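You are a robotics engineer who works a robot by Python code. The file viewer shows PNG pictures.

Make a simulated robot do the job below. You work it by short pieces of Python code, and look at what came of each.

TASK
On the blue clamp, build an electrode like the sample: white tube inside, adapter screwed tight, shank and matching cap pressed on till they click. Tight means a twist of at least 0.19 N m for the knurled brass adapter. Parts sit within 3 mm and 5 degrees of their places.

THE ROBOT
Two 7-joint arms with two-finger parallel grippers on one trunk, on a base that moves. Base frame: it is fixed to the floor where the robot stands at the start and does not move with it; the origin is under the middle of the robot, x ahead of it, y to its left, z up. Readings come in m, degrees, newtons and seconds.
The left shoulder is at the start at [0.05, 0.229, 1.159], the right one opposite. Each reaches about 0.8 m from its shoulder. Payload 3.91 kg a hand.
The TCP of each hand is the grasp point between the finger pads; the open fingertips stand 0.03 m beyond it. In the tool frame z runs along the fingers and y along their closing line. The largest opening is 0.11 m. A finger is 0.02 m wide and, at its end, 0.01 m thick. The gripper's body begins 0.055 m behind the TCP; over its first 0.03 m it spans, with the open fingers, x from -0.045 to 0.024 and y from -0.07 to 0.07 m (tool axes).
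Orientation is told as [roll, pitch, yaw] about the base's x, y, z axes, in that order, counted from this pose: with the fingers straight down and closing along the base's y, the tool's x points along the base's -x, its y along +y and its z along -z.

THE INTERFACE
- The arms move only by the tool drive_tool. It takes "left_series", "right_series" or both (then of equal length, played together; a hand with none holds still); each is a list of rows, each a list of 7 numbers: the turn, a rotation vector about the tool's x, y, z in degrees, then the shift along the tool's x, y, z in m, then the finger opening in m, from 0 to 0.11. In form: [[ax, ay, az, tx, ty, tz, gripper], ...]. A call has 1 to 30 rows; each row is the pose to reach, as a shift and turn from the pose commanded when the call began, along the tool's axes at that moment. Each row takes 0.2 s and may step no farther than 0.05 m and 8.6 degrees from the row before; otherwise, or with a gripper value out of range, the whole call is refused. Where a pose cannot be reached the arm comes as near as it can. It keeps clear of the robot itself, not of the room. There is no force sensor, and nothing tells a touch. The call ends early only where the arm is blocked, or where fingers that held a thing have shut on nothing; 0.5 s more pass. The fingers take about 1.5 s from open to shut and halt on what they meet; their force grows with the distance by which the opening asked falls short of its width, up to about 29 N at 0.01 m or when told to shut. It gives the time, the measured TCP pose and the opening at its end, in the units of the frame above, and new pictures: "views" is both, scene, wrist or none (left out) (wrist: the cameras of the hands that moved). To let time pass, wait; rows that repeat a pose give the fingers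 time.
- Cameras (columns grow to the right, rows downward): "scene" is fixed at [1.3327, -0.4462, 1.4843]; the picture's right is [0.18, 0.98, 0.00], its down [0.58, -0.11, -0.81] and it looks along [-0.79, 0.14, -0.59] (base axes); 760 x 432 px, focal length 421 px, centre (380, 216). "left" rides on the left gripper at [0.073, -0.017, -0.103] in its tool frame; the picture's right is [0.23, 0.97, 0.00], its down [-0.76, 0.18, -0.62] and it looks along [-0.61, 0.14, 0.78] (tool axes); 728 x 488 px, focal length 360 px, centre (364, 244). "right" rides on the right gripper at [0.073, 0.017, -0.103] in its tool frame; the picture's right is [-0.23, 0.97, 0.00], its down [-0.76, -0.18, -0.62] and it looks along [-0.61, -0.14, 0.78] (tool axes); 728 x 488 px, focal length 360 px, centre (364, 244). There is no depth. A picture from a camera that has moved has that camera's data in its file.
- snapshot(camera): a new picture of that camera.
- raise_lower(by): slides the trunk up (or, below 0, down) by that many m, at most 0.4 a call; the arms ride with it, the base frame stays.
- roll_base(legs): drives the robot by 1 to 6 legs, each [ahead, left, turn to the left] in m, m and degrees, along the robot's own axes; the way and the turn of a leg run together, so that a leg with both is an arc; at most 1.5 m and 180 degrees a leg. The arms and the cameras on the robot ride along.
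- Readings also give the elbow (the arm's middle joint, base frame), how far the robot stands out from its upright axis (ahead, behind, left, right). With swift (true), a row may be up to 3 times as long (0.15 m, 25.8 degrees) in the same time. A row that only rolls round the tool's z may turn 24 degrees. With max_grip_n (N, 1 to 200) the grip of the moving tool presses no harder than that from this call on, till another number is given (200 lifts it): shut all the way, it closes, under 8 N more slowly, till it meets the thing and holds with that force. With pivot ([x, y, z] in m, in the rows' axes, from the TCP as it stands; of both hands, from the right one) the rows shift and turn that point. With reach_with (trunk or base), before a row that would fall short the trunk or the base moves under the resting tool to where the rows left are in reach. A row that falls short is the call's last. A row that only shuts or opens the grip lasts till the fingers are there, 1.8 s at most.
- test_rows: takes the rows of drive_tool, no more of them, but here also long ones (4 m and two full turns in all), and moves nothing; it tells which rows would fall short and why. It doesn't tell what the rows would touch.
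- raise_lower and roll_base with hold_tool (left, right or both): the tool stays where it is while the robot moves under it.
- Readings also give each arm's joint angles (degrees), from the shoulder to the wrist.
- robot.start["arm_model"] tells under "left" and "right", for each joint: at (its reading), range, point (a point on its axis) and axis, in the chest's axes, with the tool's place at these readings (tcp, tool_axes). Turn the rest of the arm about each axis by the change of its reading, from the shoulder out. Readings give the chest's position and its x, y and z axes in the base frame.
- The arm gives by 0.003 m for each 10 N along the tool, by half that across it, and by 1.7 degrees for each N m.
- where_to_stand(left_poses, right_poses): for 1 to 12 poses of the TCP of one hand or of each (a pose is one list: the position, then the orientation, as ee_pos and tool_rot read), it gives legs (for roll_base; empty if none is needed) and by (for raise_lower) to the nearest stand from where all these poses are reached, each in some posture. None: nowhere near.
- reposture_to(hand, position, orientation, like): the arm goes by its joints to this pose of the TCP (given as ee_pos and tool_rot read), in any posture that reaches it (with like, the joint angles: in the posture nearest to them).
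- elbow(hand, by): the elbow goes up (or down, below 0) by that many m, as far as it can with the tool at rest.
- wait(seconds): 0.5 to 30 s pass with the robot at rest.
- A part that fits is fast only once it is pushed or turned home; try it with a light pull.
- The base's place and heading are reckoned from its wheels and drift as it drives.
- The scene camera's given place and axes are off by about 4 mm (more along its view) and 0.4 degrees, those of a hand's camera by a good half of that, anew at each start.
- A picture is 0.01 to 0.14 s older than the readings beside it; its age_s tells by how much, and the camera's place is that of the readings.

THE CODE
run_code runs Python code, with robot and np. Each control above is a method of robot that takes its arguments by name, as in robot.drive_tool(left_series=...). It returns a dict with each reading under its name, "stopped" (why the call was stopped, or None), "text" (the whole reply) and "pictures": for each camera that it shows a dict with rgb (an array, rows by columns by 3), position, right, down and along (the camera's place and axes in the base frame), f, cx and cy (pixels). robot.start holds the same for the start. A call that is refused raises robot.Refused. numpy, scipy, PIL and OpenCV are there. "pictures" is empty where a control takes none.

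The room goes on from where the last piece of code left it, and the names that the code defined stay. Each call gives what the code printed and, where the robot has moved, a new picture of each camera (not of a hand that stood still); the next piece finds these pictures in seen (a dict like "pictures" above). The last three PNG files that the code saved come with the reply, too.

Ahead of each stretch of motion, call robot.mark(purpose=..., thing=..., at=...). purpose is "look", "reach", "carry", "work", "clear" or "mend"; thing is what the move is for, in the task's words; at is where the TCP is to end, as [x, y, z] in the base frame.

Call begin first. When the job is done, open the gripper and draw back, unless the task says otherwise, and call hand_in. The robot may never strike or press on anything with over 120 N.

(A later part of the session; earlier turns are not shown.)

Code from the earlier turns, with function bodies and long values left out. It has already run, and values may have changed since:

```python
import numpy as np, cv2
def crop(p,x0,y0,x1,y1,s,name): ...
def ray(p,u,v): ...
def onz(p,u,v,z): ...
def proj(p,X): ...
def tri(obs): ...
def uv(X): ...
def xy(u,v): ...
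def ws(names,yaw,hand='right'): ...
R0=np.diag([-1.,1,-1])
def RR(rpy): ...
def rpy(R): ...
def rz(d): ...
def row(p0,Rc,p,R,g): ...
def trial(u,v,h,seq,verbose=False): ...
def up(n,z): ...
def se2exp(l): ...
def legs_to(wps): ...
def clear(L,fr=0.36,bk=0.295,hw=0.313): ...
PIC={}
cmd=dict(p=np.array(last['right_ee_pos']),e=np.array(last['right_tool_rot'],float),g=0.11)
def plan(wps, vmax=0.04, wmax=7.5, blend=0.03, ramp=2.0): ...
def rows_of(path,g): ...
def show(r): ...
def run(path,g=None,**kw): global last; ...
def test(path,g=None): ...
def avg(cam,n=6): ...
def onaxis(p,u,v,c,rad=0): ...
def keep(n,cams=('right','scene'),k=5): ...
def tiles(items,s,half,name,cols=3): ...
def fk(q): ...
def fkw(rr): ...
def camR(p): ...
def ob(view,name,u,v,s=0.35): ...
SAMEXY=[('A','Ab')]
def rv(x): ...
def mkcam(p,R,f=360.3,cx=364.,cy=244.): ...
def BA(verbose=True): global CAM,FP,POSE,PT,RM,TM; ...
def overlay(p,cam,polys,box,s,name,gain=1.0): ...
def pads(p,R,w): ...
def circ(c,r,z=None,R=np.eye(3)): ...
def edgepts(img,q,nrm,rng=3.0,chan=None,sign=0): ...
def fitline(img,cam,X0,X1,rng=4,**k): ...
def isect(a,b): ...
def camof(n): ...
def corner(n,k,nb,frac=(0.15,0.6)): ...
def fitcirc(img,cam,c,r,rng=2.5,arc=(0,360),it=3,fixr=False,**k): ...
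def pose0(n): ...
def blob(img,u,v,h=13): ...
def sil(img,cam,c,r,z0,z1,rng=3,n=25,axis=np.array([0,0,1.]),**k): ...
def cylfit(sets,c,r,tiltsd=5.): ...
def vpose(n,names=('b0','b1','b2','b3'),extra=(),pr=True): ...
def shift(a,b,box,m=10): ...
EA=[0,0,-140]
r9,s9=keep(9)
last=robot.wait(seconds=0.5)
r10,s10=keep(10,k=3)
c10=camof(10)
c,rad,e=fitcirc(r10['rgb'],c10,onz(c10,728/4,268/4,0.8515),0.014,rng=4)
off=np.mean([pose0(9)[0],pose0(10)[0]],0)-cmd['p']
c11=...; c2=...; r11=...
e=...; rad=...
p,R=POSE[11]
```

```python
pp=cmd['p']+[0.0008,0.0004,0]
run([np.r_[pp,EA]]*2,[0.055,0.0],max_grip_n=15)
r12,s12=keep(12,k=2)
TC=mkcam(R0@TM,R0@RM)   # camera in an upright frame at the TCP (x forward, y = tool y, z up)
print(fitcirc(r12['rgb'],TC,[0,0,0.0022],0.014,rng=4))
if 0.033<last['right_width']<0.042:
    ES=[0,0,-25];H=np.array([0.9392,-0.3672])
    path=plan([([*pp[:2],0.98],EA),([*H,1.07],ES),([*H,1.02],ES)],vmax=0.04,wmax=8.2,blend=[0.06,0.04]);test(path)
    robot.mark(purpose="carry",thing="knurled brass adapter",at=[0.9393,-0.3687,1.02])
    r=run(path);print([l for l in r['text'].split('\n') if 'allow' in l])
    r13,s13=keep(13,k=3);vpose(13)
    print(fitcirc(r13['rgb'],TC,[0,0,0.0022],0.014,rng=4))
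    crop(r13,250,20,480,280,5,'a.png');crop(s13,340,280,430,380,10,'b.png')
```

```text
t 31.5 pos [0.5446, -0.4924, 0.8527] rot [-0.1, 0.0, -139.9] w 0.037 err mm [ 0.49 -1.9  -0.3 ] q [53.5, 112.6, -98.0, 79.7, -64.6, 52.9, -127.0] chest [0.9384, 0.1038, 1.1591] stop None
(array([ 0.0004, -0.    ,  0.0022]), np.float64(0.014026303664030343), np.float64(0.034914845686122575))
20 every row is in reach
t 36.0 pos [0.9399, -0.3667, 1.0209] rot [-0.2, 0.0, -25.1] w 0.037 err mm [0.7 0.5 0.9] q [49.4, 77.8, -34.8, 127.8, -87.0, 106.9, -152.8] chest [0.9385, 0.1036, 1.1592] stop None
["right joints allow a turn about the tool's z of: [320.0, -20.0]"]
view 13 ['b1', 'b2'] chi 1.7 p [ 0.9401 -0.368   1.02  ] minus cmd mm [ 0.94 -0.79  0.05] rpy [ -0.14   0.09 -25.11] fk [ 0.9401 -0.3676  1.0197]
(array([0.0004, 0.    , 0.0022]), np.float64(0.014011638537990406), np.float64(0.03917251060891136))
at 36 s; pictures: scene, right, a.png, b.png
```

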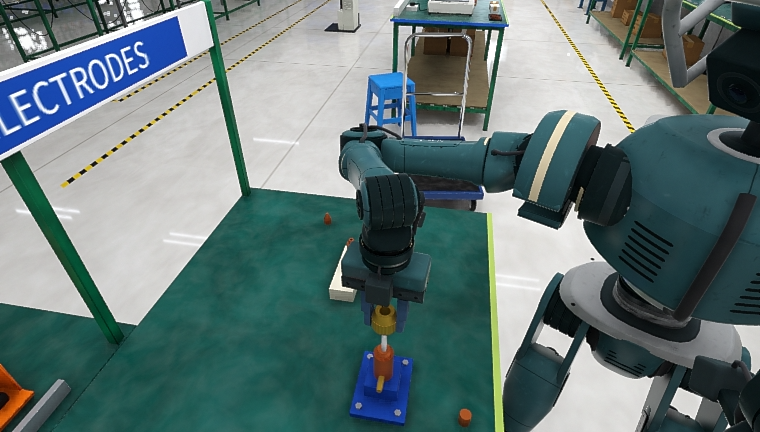

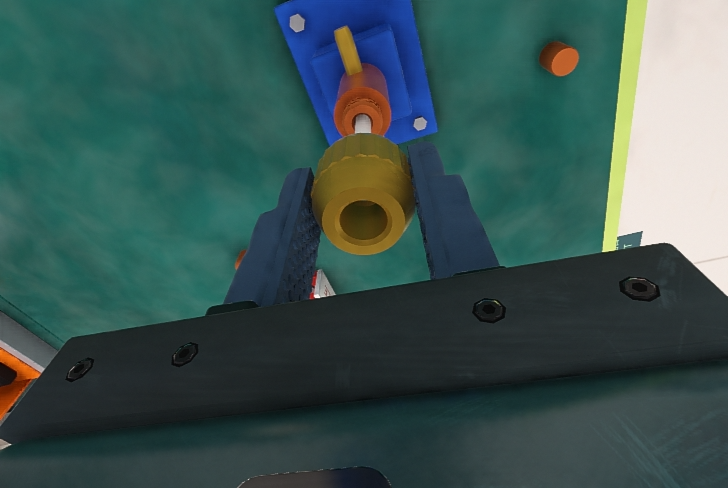

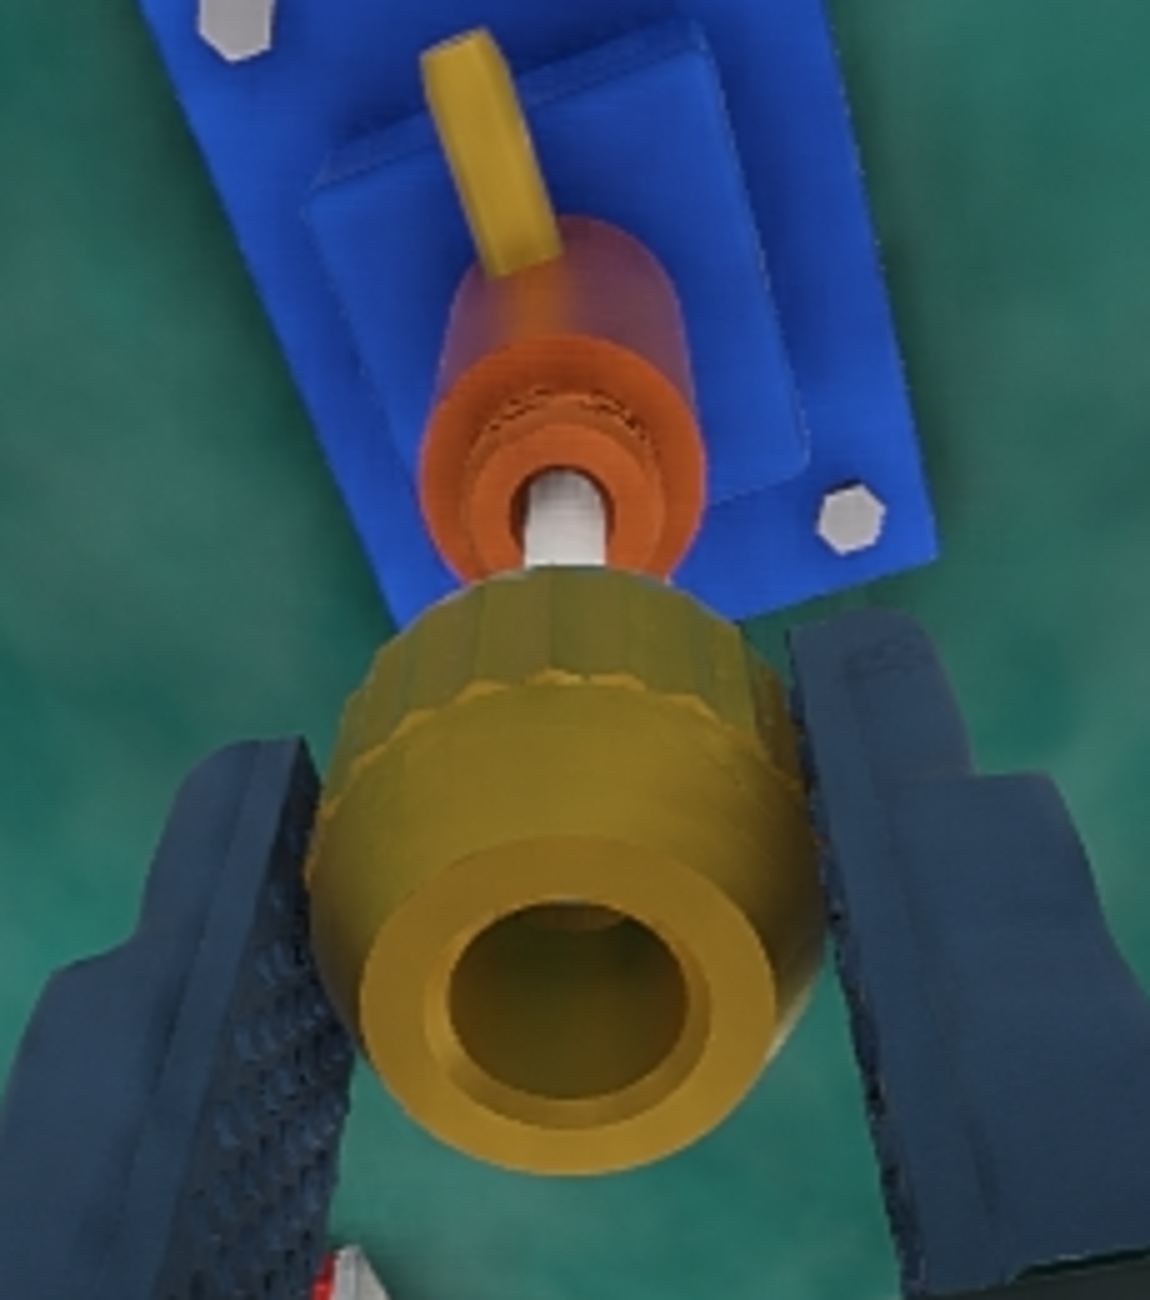

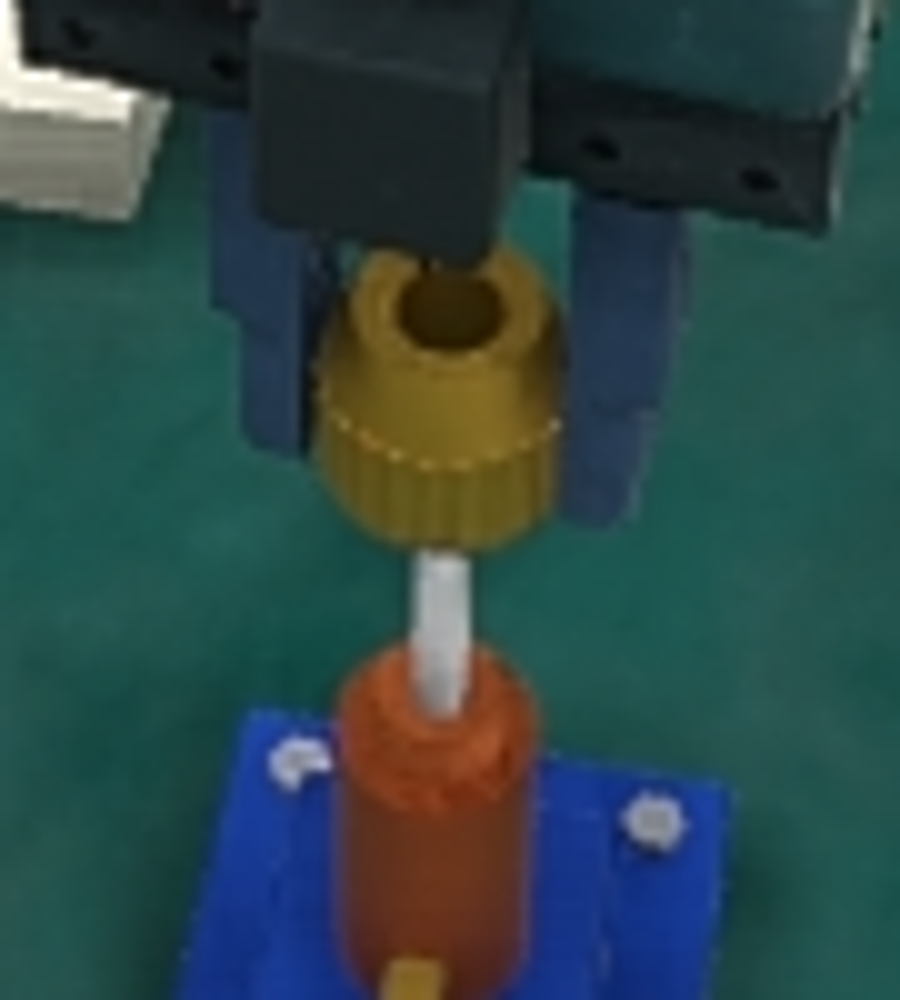

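```python
for k,u,v,s_ in PIC[13]['obs']: ob(13,k,u,v,0.2)
c,rad,e=fitcirc(r13['rgb'],CAM[13],PT['hole'],0.00575,rng=1.5,arc=(35,250),chan=np.array([1,0,0.]),sign=1);print(c,rad,e);ob(13,'hole',*proj(CAM[13],c),0.25)
c,rad,e=fitcirc(r13['rgb'],CAM[13],onz(CAM[13],565,61,PT['flat'][2]),0.0095,rng=3);print(c,rad,e,PT['flat']);ob(13,'flat',*proj(CAM[13],c),0.2)
for n_,arc in ((6,(-40,175)),(7,(-40,175)),(8,(-30,165)),(13,(35,250))):
    c,rad,e=fitcirc(PIC[n_]['pics']['right']['rgb'],CAM[n_],[*PT['hole'][:2],0.92],0.016,rng=2,arc=arc);print(n_,c,rad,e);ob(n_,'sh',*proj(CAM[n_],c),0.15)
SAMEXY.append(('sh','hole'))
BA(verbose=['hole','sh','ad','Ab'])
p,R=POSE[13];c,_,_=fitcirc(r13['rgb'],CAM[13],p+[0,0,0.0022],0.014,rng=3);print(c,c[:2]-PT['hole'][:2])
print('scene',fitcirc(s13['rgb'],CAM['s'],c,0.014,rng=2,arc=(-120,100)))
```

```text
[ 0.9395 -0.369   0.9297] 0.005744568777952301 0.04995093919184379
[ 1.0179 -0.2501  0.8426] 0.009060941575226278 0.06224147613958397 [ 1.0179 -0.2501  0.8426]
6 [ 0.9391 -0.3688  0.92  ] 0.016048777736989397 0.058315662403439106
7 [ 0.939  -0.3688  0.92  ] 0.01608349967421276 0.04890903783963907
8 [ 0.9389 -0.369   0.92  ] 0.016104992937219568 0.05004174900324543
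13 [ 0.9394 -0.369   0.92  ] 0.016112782895854376 0.060174609490550424
chi2 52.8 dof 154
TM [ 0.0681  0.0166 -0.1012] [0.3229 0.1517 1.1452] rot [0.2243 0.0807 0.0258] scene [ 5.2647  1.498   3.3799  0.3801 -0.1564  0.8619] finger [-0.3923  0.9351 -0.6866]
 view 1 [ 0.23 -0.18  0.03 -0.01 -0.02  0.02] [ 0.8956 -0.31    1.2145]
 view 2 [-0.08  0.02  0.01 -0.01  0.   -0.  ] [ 0.8544 -0.3283  1.1799]
 view 3 [ 0.07  0.21  0.11 -0.   -0.01 -0.01] [ 0.691  -0.4034  0.9752]
 view 4 [-0.17  0.16  0.27 -0.   -0.01 -0.04] [ 0.6972 -0.4088  0.9228]
 view 5 [ 0.    0.04 -0.15  0.02  0.01  0.03] [ 0.6972 -0.4086  0.9236]
 view 6 [ 0.18  0.18  0.05  0.03 -0.05 -0.01] [ 0.9397 -0.3697  1.0382]
 view 7 [-0.04 -0.26  0.14  0.01  0.01 -0.02] [ 0.9395 -0.3679  1.0008]
 view 8 [-0.2   0.05 -0.15 -0.    0.03  0.02] [ 0.9395 -0.3679  0.9913]
 view 9 [-0.06  0.18  0.19  0.01  0.01 -0.  ] [ 0.5434 -0.5713  0.9049]
 view 10 [ 0.21 -0.01  0.03  0.    0.   -0.01] [ 0.5436 -0.5713  0.9052]
 view 11 [-0.07 -0.36 -0.25 -0.01 -0.01  0.01] [ 0.5428 -0.4924  0.8529]
 view 13 [-0.09 -0.04 -0.29 -0.02 -0.01  0.01] [ 0.94   -0.3677  1.0203]
  Ab [ 0.7377 -0.3971  0.8201] [0.26 0.3  1.43]
  ad [ 0.5436 -0.492   0.8547] [0.34 0.27 1.27]
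  hole [ 0.9392 -0.3686  0.9299] [0.21 0.3  1.17]
  sh [ 0.9391 -0.3686  0.9206] [0.2  0.3  1.21]
[ 0.9402 -0.3677  1.0225] [0.001  0.0009]
scene (array([ 0.942 , -0.3686,  1.0225]), np.float64(0.013917241108993877), np.float64(0.22258418769505006))
at 36 s; pictures: none, as the robot has not moved
```

```python
TC=mkcam(R0@TM,R0@RM)
H=np.array([0.9384,-0.3678])
robot.mark(purpose="carry",thing="knurled brass adapter",at=[0.9392,-0.3686,0.956])
run([np.r_[H,z,ES] for z in (1.017,1.012,1.005,0.997,0.989,0.981,0.974,0.969,0.9655,0.963,0.961,0.959,0.957,0.9555,0.954)])
r14,s14=keep(14,k=3);vpose(14)
print(fitcirc(r14['rgb'],TC,[0,0,0.0018],0.014,rng=4,arc=(50,310)),fitcirc(r13['rgb'],TC,[0,0,0.0018],0.014,rng=4,arc=(50,310)))
crop(r14,250,40,480,300,5,'a.png');crop(s14,340,300,430,400,10,'b.png')
```

```text
t 39.2 pos [0.9398, -0.3687, 0.9589] rot [0.0, -0.4, -25.2] w 0.0371 err mm [ 1.4 -0.9  4.9] q [40.5, 80.3, -39.3, 128.4, -94.8, 95.5, -154.8] chest [0.9393, 0.1045, 1.1593] stop None
view 14 ['b1'] chi 3.0 p [ 0.9392 -0.369   0.9592] minus cmd mm [ 0.8  -1.21  5.24] rpy [  0.02  -0.31 -25.18] fk [ 0.9406 -0.3689  0.9594]
(array([ 0.0004, -0.0001,  0.0018]), np.float64(0.014194057801556897), np.float64(0.04010482207746513)) (array([0.0005, 0.0001, 0.0018]), np.float64(0.014008624868194734), np.float64(0.03815566856299579))
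at 39 s; pictures: scene, right, a.png, b.png
```

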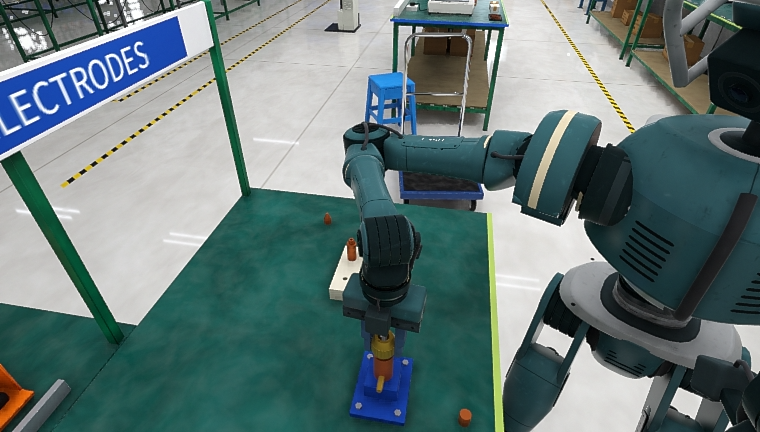

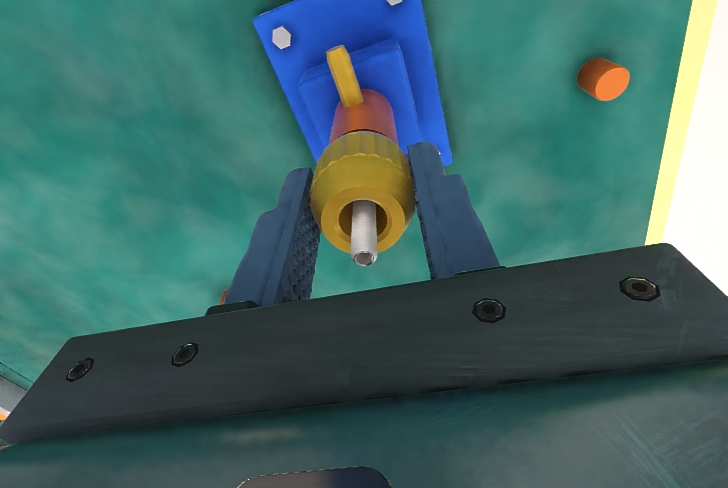

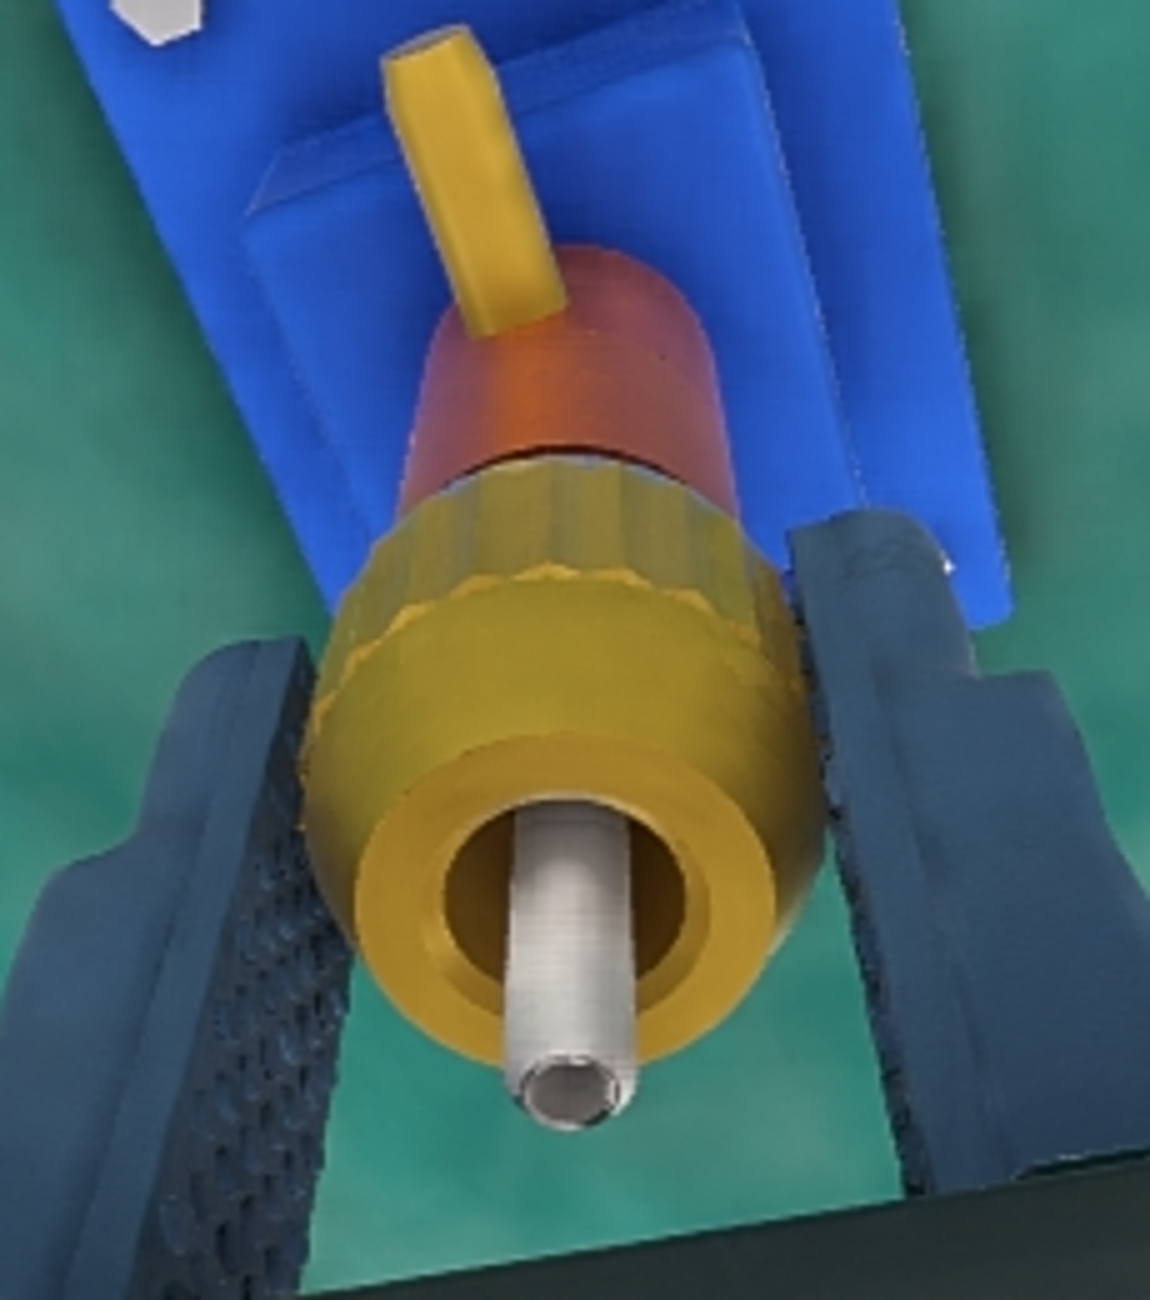

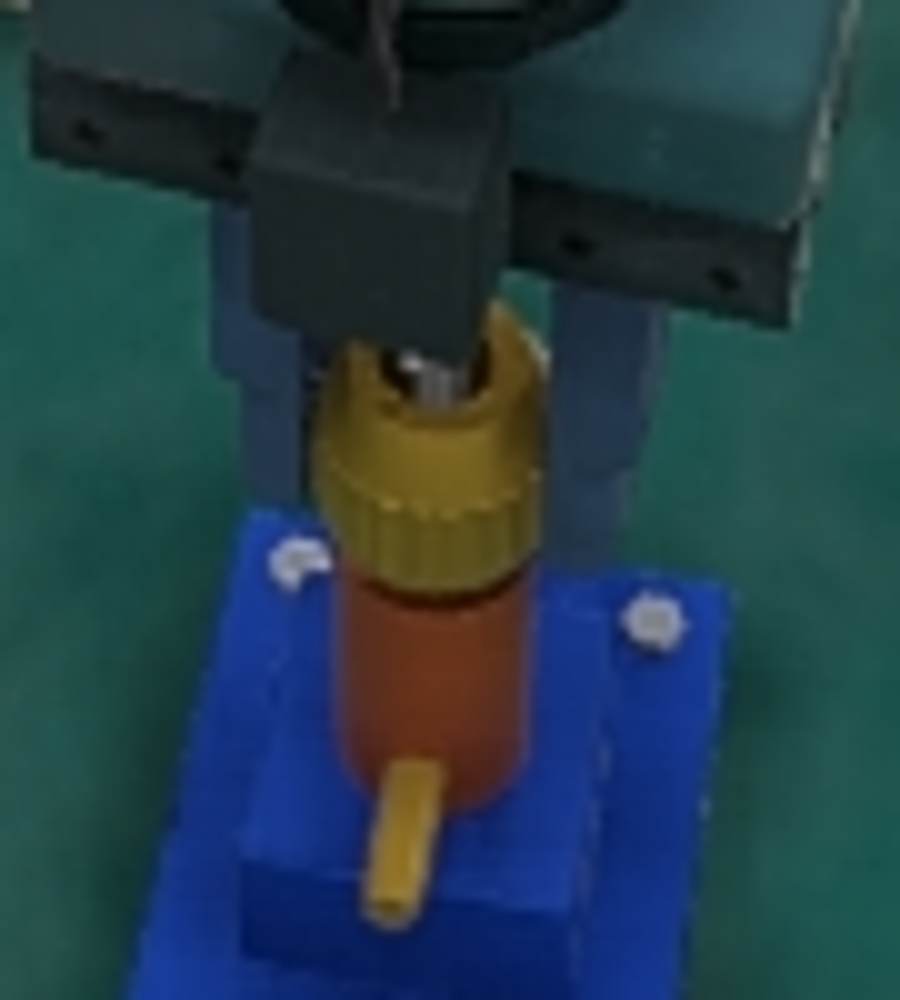

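```python
c,rad,e=fitcirc(r14['rgb'],CAM[14],PT['flat'],0.009,rng=3);print(c,rad,e,PT['flat'])
vpose(14,extra=[('flat',*proj(CAM[14],c),0.15)])
def top3d(im,cam,z,r=0.014,**k):
    c,rad,e=fitcirc(im['rgb'],cam,z,r,rng=4,**k);return cam['position']+(c-cam['position'])*r/rad
t=top3d(r14,CAM[14],[*PT['hole'][:2],0.961],arc=(25,285));print('top',t,(t-PT['hole'])*1000)
print('tube top',fitcirc(r14['rgb'],CAM[14],[*PT['hole'][:2],0.980],0.003,rng=3), PT['hole'])
print('in hand',top3d(r13,TC,[0,0,0.0018],arc=(50,310)),top3d(r14,TC,[0,0,0.0018],arc=(50,310)))
for b in [(345,148,380,162),(318,158,336,178),(388,155,406,175),(340,183,385,199)]: print(shift(r13,r14,b,4))
tiles([(r13,363,195),(r14,363,195)],5,70,'a.png')
# overlay of the sample's rims
sx=np.array([PT['sb1'][:2],PT['sb2'][:2]]);d=sx[1]-sx[0];d/=np.linalg.norm(d);SA=sx.mean(0)+0.047*np.array([d[1],-d[0]]);print(SA,PT['sb1'],PT['sb2'])
for n_,(u,v,rad) in dict(tip=(455,1078,0),capbase=(412,768,0.009),shanktop=(410,745,0.01),shankbase=(335,404,0.01),knurltop=(318,262,0.019),knurlbot=(290,112,0.0194)).items():
    print(n_,onaxis(CAM[2],400+u/14,190+v/14,SA,rad))
print('held: knurl top',onaxis(TC,361,154,[0.0005,0],0.0194),'bottom',onaxis(TC,363,133,[0.0005,0],0.0194))
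```

```text
[ 1.0175 -0.2502  0.8425] 0.008985290290907113 0.08756027962357926 [ 1.0177 -0.25    0.8425]
view 14 ['flat', 'b1'] chi 3.2 p [ 0.9392 -0.3689  0.9596] minus cmd mm [ 0.8  -1.15  5.56] rpy [  0.03  -0.31 -25.19] fk [ 0.9406 -0.3689  0.9594]
top [ 0.9387 -0.3686  0.9628] [-0.5077  0.0121 32.9199]
tube top (array([ 0.9393, -0.3685,  0.98  ]), np.float64(0.0028886787043978755), np.float64(0.26235434519584633)) [ 0.9392 -0.3686  0.9299]
in hand [0.0004 0.0001 0.0019] [-0.0005  0.0001  0.0032]
(np.float64(-0.6000000000000001), np.float64(-1.2000000000000002), 0.8466699719429016)
(np.float64(-1.0), np.float64(-1.0), 0.8789255023002625)
(np.float64(0.0), np.float64(-0.6000000000000001), 0.9159584045410156)
(np.float64(0.5999999999999996), np.float64(-1.0), 0.738798201084137)
[ 1.1102 -0.6001] [ 1.0552 -0.6146  0.8366] [ 1.0765 -0.5544  0.8366]
tip [ 1.1099 -0.6004  1.0309]
capbase [ 1.1055 -0.5923  0.9999]
shanktop [ 1.1051 -0.5914  0.9977]
shankbase [ 1.1046 -0.5918  0.9553]
knurltop [ 1.0997 -0.5841  0.9431]
knurlbot [ 1.0996 -0.5836  0.9234]
held: knurl top [-0.0186  0.0035 -0.0106] bottom [-0.0185  0.0041 -0.0288]
at 39 s; pictures: a.png
```

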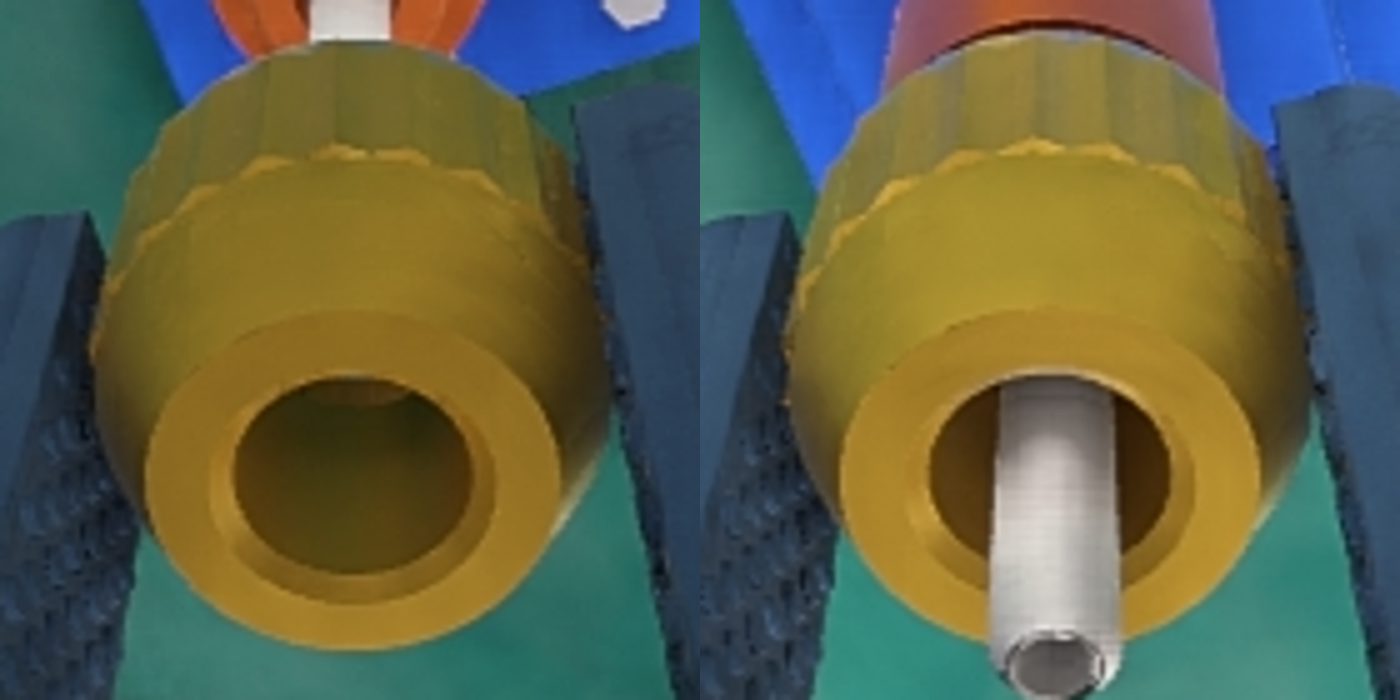

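```python
def turn(deg,p1=None,g=None,step=20.,ramp=2,pfast=False,**kw):
    global last
    p1=cmd['p'].copy() if p1 is None else np.array(p1);g=cmd['g'] if g is None else g
    n=1
    while True:
        k=np.arange(n)+1.0;v=np.minimum(1,np.minimum(k,k[::-1])/(ramp+1))
        if v.sum()*step>=abs(deg): break
        n+=1
    s=np.cumsum(v)/v.sum();d=RR(cmd['e']).T@(p1-cmd['p'])
    rows=[[0.,0.,float(deg*x)]+[float(y) for y in d*(min(1,(i+1)/2) if pfast else x)]+[g] for i,x in enumerate(s)]
    r=robot.drive_tool(right_series=rows,**kw)
    cmd.update(p=p1,e=cmd['e']-[0,0,deg],g=g);last=r;show(r)
    print('yaw lag',round((r['right_tool_rot'][2]-cmd['e'][2]+180)%360-180,2),[l for l in r['text'].split('\n') if 'allow' in l])
    if r['stopped']: print(r['text'])
    return r
def adtop(n):
    im=PIC[n]['pics']['right'];p,R=vpose(n);t=top3d(im,TC,[0,0,0.003],arc=(50,310));w=p+R@R0@t
    print('adapter in hand',t*1000,'top',w,'off',(w-PT['hole'])[:2]*1000);return w
robot.mark(purpose="work",thing="knurled brass adapter",at=[0.9392,-0.3686,0.955])
try: turn(155,[0.9384,-0.3676,0.955],pfast=True,step=16)
except robot.Refused as e:
    print(e);turn(155,step=16)
r15,s15=keep(15,k=2);adtop(15)
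crop(r15,250,40,480,300,4,'a.png')
```

```text
t 42.0 pos [0.9398, -0.3685, 0.9571] rot [-0.1, -0.1, -179.7] w 0.0367 err mm [ 1.4 -0.9  2.1] q [37.5, 79.4, -36.2, 128.3, -95.5, 96.7, -0.3] chest [0.9392, 0.1043, 1.1593] stop None
yaw lag 0.3 ["right joints allow a turn about the tool's z of: [170.0, -170.0]"]
view 15 ['b3'] chi 2.7 p [ 0.9387 -0.3687  0.9578] minus cmd mm [ 0.33 -1.11  2.82] rpy [   0.     -0.1  -179.78] fk [ 0.9399 -0.369   0.9576]
adapter in hand [-0.5181  0.0459  4.2129] top [ 0.9393 -0.3688  0.962 ] off [ 0.0645 -0.1369]
at 42 s; pictures: scene, right, a.png
```

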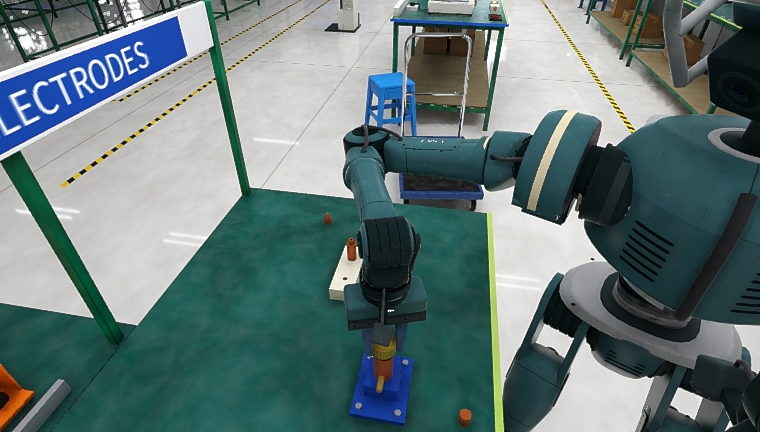

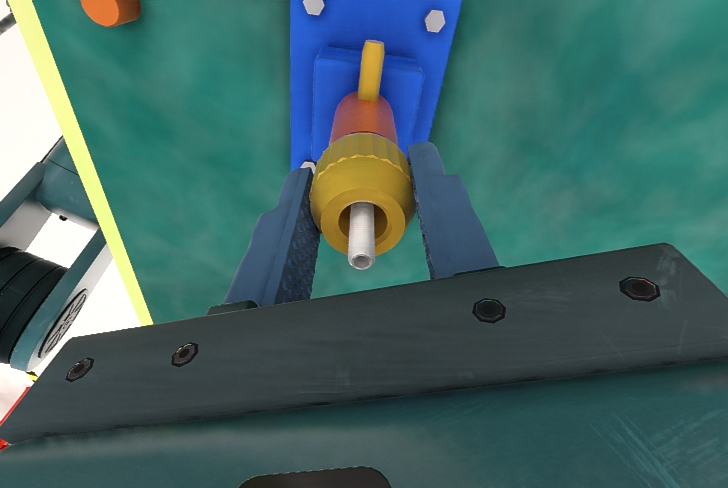

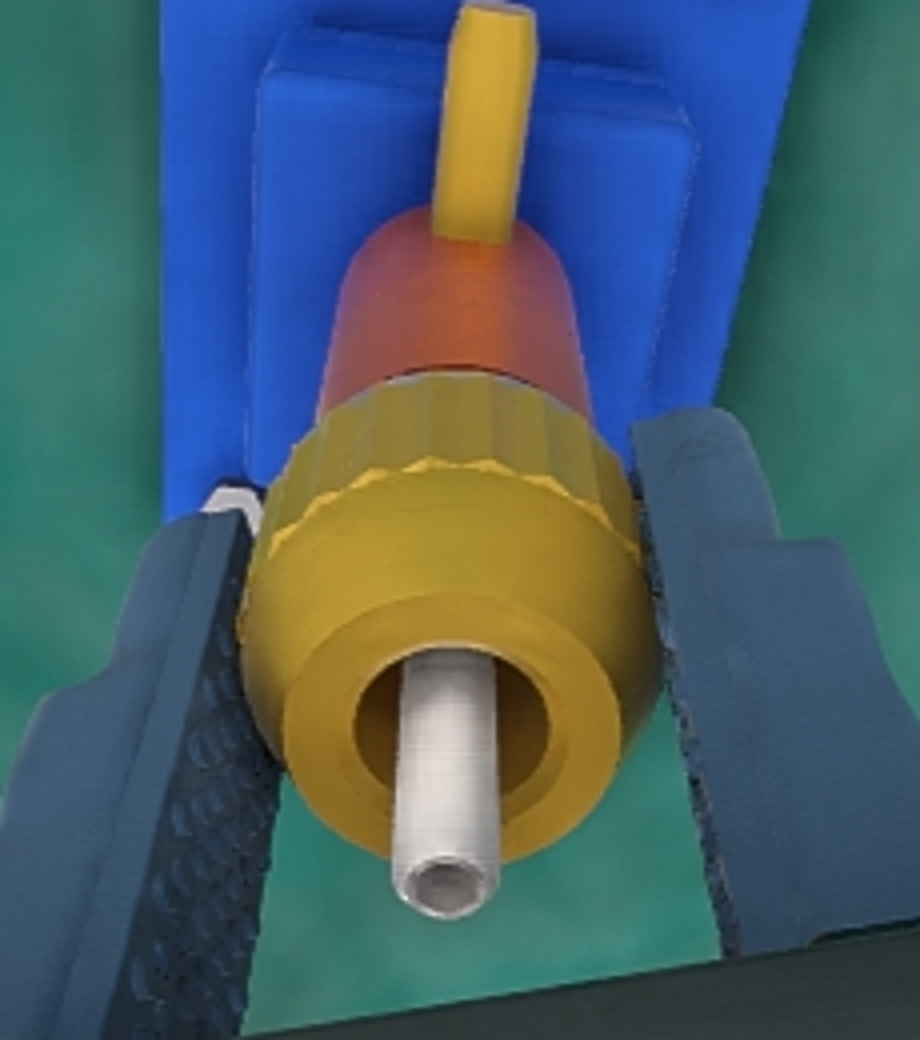

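```python
turn(160,[0.9384,-0.3676,0.9545],step=18,max_grip_n=22)
r16,s16=keep(16,k=2);adtop(16)
tiles([(r15,363,195),(r16,363,195)],4,80,'a.png')
tiles([(s14,384,352),(s15,384,352),(s16,384,352)],10,22,'b.png')
```

```text
t 44.6 pos [0.9395, -0.3686, 0.9578] rot [0.0, 0.0, 20.1] w 0.0366 err mm [ 1.1 -1.   3.3] q [35.7, 78.9, -34.4, 128.3, -95.9, 97.0, 159.8] chest [0.9392, 0.1041, 1.1596] stop None
yaw lag 0.1 ["right joints allow a turn about the tool's z of: [10.0, -330.0]"]
view 16 ['b0', 'b3'] chi 1.9 p [ 0.9396 -0.3686  0.9567] minus cmd mm [ 1.25 -1.    2.24] rpy [ 0.04  0.08 20.12] fk [ 0.9404 -0.3688  0.9564]
adapter in hand [-0.6696  0.0922  4.3423] top [ 0.939  -0.3687  0.9611] off [-0.2018 -0.1256]
at 45 s; pictures: scene, right, a.png, b.png
```

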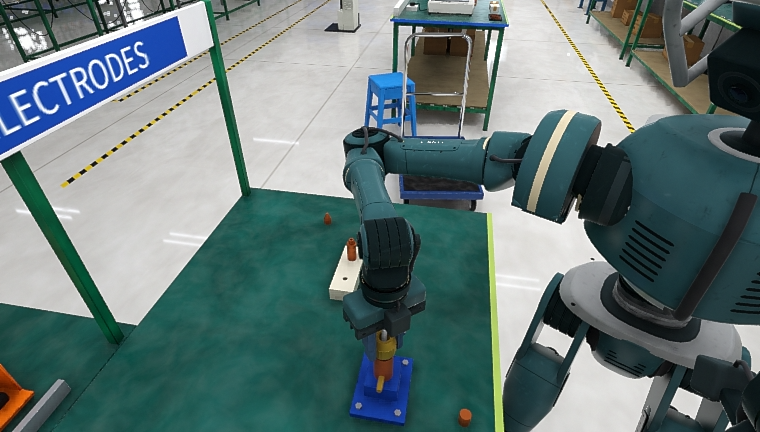

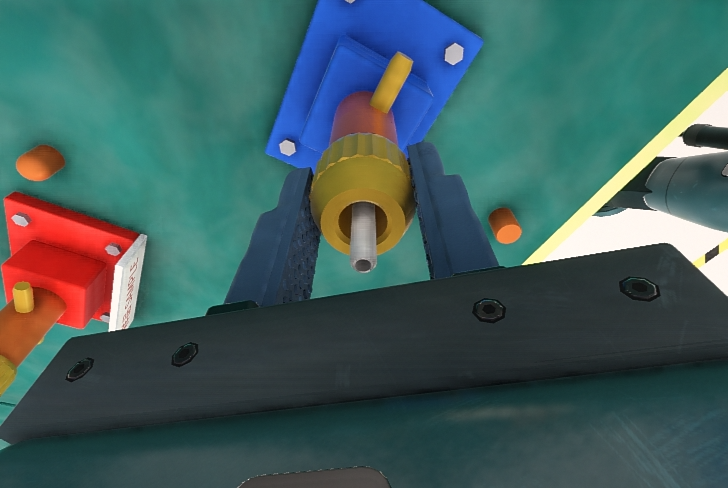

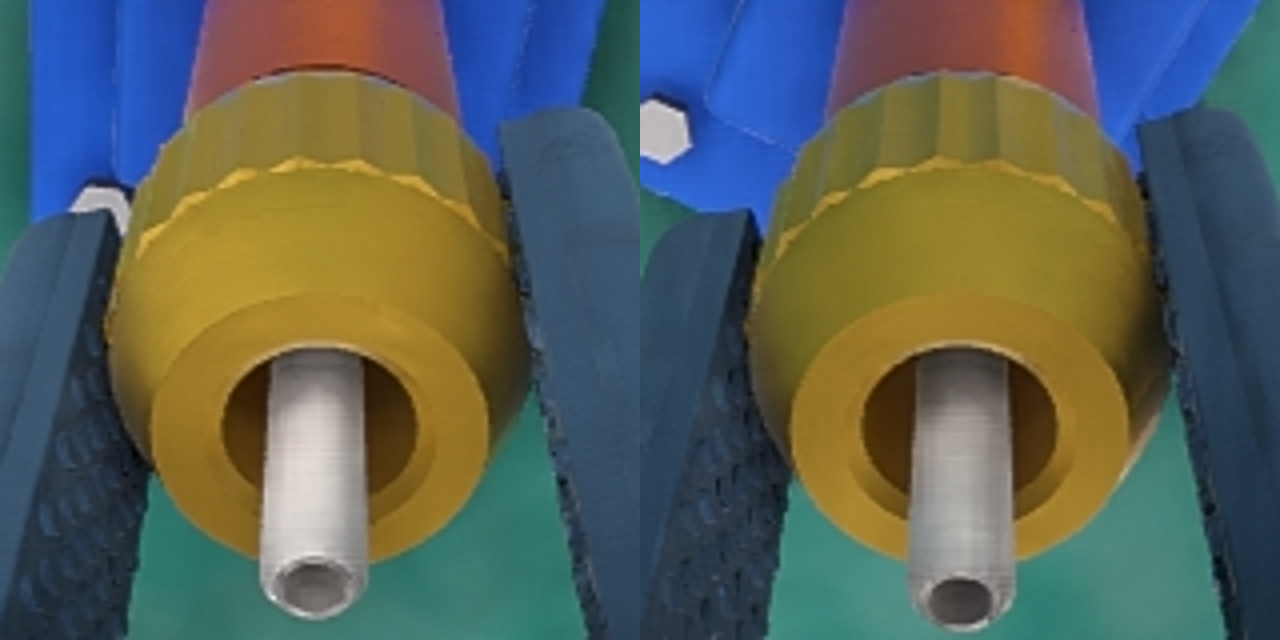

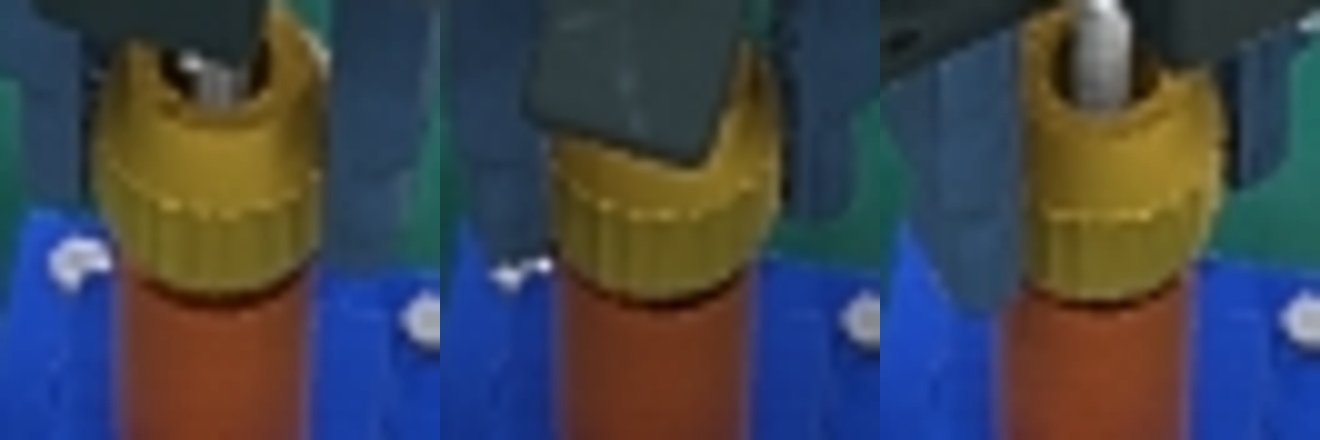

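```python
def hold(g,**k): return run([np.r_[cmd['p'],cmd['e']]],g,**k)
def rewind(n,deg=325):
    hold(0.052);turn(-deg,step=23.5,ramp=1)
    keep(n,cams=('right',),k=2);adtop(n)
    hold(0.0,max_grip_n=22)
robot.mark(purpose="work",thing="knurled brass adapter",at=[0.9392,-0.3686,0.9525])
rewind(17)
turn(325,cmd['p']-[0,0,0.0022],step=20)
r18,s18=keep(18,k=2);adtop(18)
tiles([(PIC[17]['pics']['right'],363,195),(r18,363,195)],4,90,'a.png')
tiles([(s14,384,352),(s16,384,352),(s18,384,352)],10,22,'b.png')
```

```text
t 45.4 pos [0.9387, -0.3694, 0.9546] rot [0.0, 0.0, 20.1] w 0.0517 err mm [ 0.3 -1.8  0.1] q [35.4, 79.0, -34.6, 128.3, -96.3, 96.6, 159.8] chest [0.9384, 0.1043, 1.1589] stop None
t 48.8 pos [0.9386, -0.3699, 0.9549] rot [0.0, -0.1, -14.7] w 0.0517 err mm [ 0.2 -2.3  0.4] q [37.9, 79.8, -37.5, 128.3, -95.8, 95.5, -165.5] chest [0.9384, 0.1044, 1.1589] stop None
yaw lag 0.3 ["right joints allow a turn about the tool's z of: [330.0, 0.0]"]
view 17 ['b1'] chi 0.4 p [ 0.9393 -0.3697  0.9542] minus cmd mm [ 0.91 -2.09 -0.32] rpy [  0.03  -0.08 -14.71] fk [ 0.9394 -0.3688  0.9532]
adapter in hand [-0.6214  0.9002  6.925 ] top [ 0.9389 -0.3687  0.9611] off [-0.2684 -0.051 ]
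t 49.9 pos [0.9387, -0.3691, 0.955] rot [0.1, -0.1, -15.1] w 0.0365 err mm [ 0.3 -1.5  0.5] q [37.9, 79.8, -37.5, 128.3, -95.8, 95.5, -165.0] chest [0.9385, 0.1046, 1.1589] stop None
t 54.1 pos [0.9394, -0.3683, 0.9531] rot [0.0, -0.3, 20.0] w 0.0359 err mm [ 1.  -0.7  0.8] q [36.9, 79.7, -36.1, 128.4, -95.6, 95.8, 159.9] chest [0.9387, 0.1051, 1.1569] stop None
yaw lag 0.0 ["right joints allow a turn about the tool's z of: [10.0, -330.0]"]
view 18 ['b0', 'b3'] chi 2.9 p [ 0.9394 -0.3686  0.9524] minus cmd mm [ 0.98 -1.05  0.12] rpy [ 0.02 -0.22 19.97] fk [ 0.9396 -0.3677  0.9528]
adapter in hand [-0.1378  0.0276  6.4947] top [ 0.9392 -0.3687  0.9589] off [ 0.021  -0.0664]
at 54 s; pictures: scene, right, a.png, b.png
```

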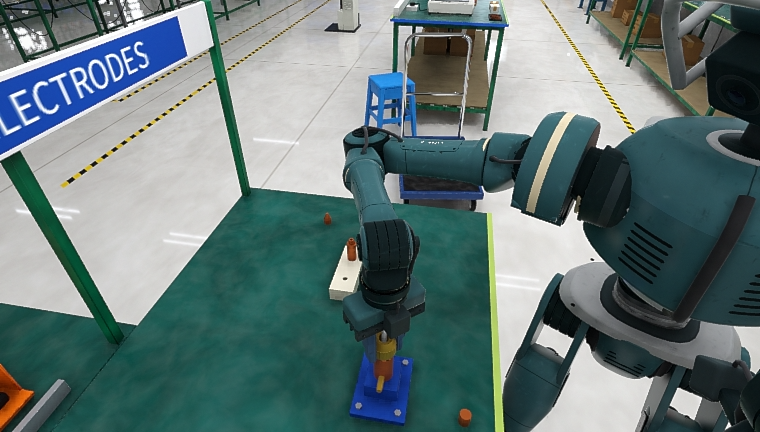

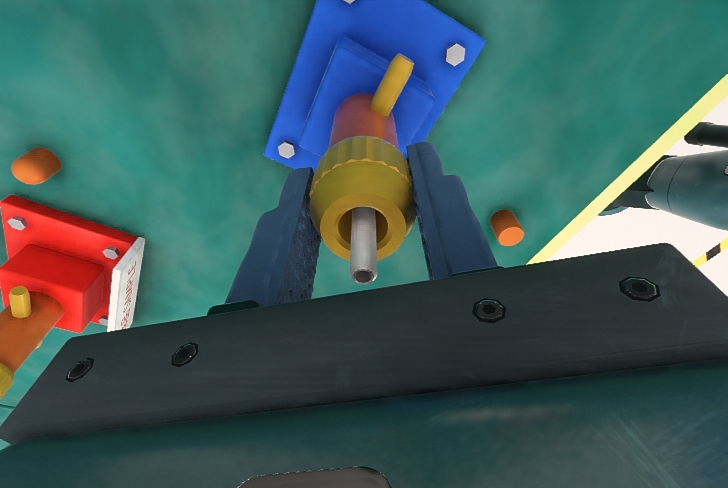

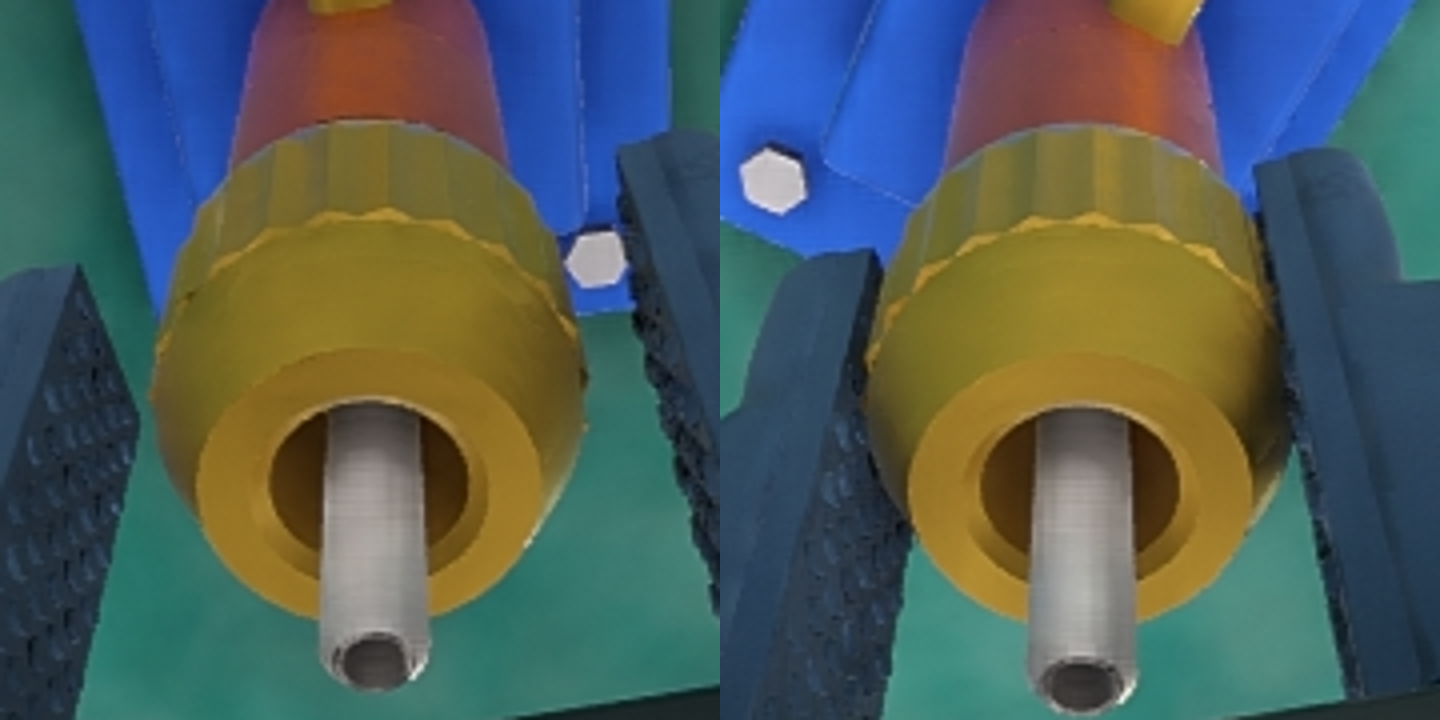

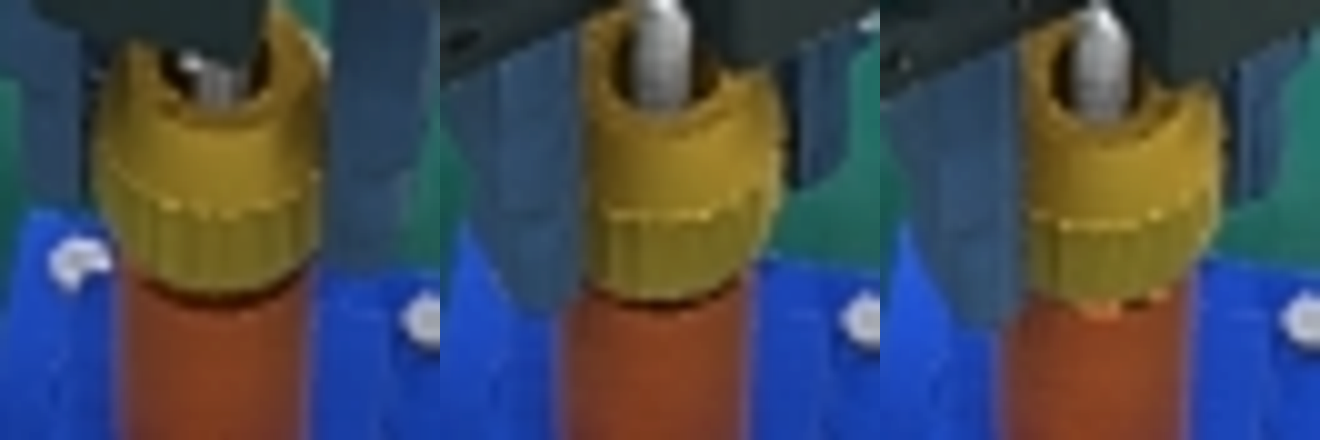

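```python
robot.mark(purpose="work",thing="knurled brass adapter",at=[0.9392,-0.3686,0.95])
rewind(19)
r20,=keep(20,cams=('right',),k=2)
turn(325,cmd['p']-[0,0,0.0022],step=20)
r21,s21=keep(21,k=2);adtop(21)
tiles([(r20,363,195),(r21,363,195)],4,90,'a.png')
tiles([(s16,384,352),(s18,384,352),(s21,384,352)],10,22,'b.png')
crop(r21,0,180,160,420,5,'c.png')
```

```text
t 54.6 pos [0.939, -0.369, 0.9517] rot [0.0, -0.2, 19.9] w 0.0516 err mm [ 0.6 -1.4 -0.6] q [36.7, 79.7, -36.2, 128.4, -95.7, 95.6, 160.0] chest [0.9387, 0.105, 1.1568] stop None
t 58.0 pos [0.939, -0.3693, 0.9522] rot [0.3, -0.2, -14.9] w 0.0516 err mm [ 0.6 -1.7 -0.1] q [39.0, 80.2, -39.2, 128.3, -95.6, 94.7, -165.3] chest [0.9388, 0.1041, 1.159] stop None
yaw lag 0.1 ["right joints allow a turn about the tool's z of: [330.0, 0.0]"]
view 19 ['b1'] chi 1.3 p [ 0.9394 -0.3691  0.952 ] minus cmd mm [ 1.01 -1.52 -0.32] rpy [  0.29  -0.07 -14.92] fk [ 0.9396 -0.3684  0.9515]
adapter in hand [-0.4045  0.3062  7.4437] top [ 0.9391 -0.3688  0.9594] off [-0.1207 -0.1443]
t 59.0 pos [0.9392, -0.3691, 0.9522] rot [0.2, -0.2, -14.9] w 0.0362 err mm [ 0.8 -1.5 -0.1] q [39.0, 80.2, -39.2, 128.3, -95.7, 94.7, -165.2] chest [0.9388, 0.1041, 1.159] stop None
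t 63.2 pos [0.9401, -0.3693, 0.9507] rot [0.2, 0.0, 19.8] w 0.0362 err mm [ 1.7 -1.7  0.6] q [37.9, 79.6, -37.6, 128.3, -95.9, 95.8, 160.4] chest [0.9386, 0.1048, 1.1562] stop None
yaw lag -0.2 ["right joints allow a turn about the tool's z of: [10.0, -330.0]"]
view 21 ['b0'] chi 0.5 p [ 0.9396 -0.3687  0.95  ] minus cmd mm [ 1.22 -1.12 -0.13] rpy [ 0.17  0.09 19.64] fk [ 0.9393 -0.3679  0.9499]
adapter in hand [-0.6306  0.0871  7.4101] top [ 0.939  -0.3689  0.9574] off [-0.1766 -0.2558]
at 63 s; pictures: scene, a.png, b.png, c.png
```

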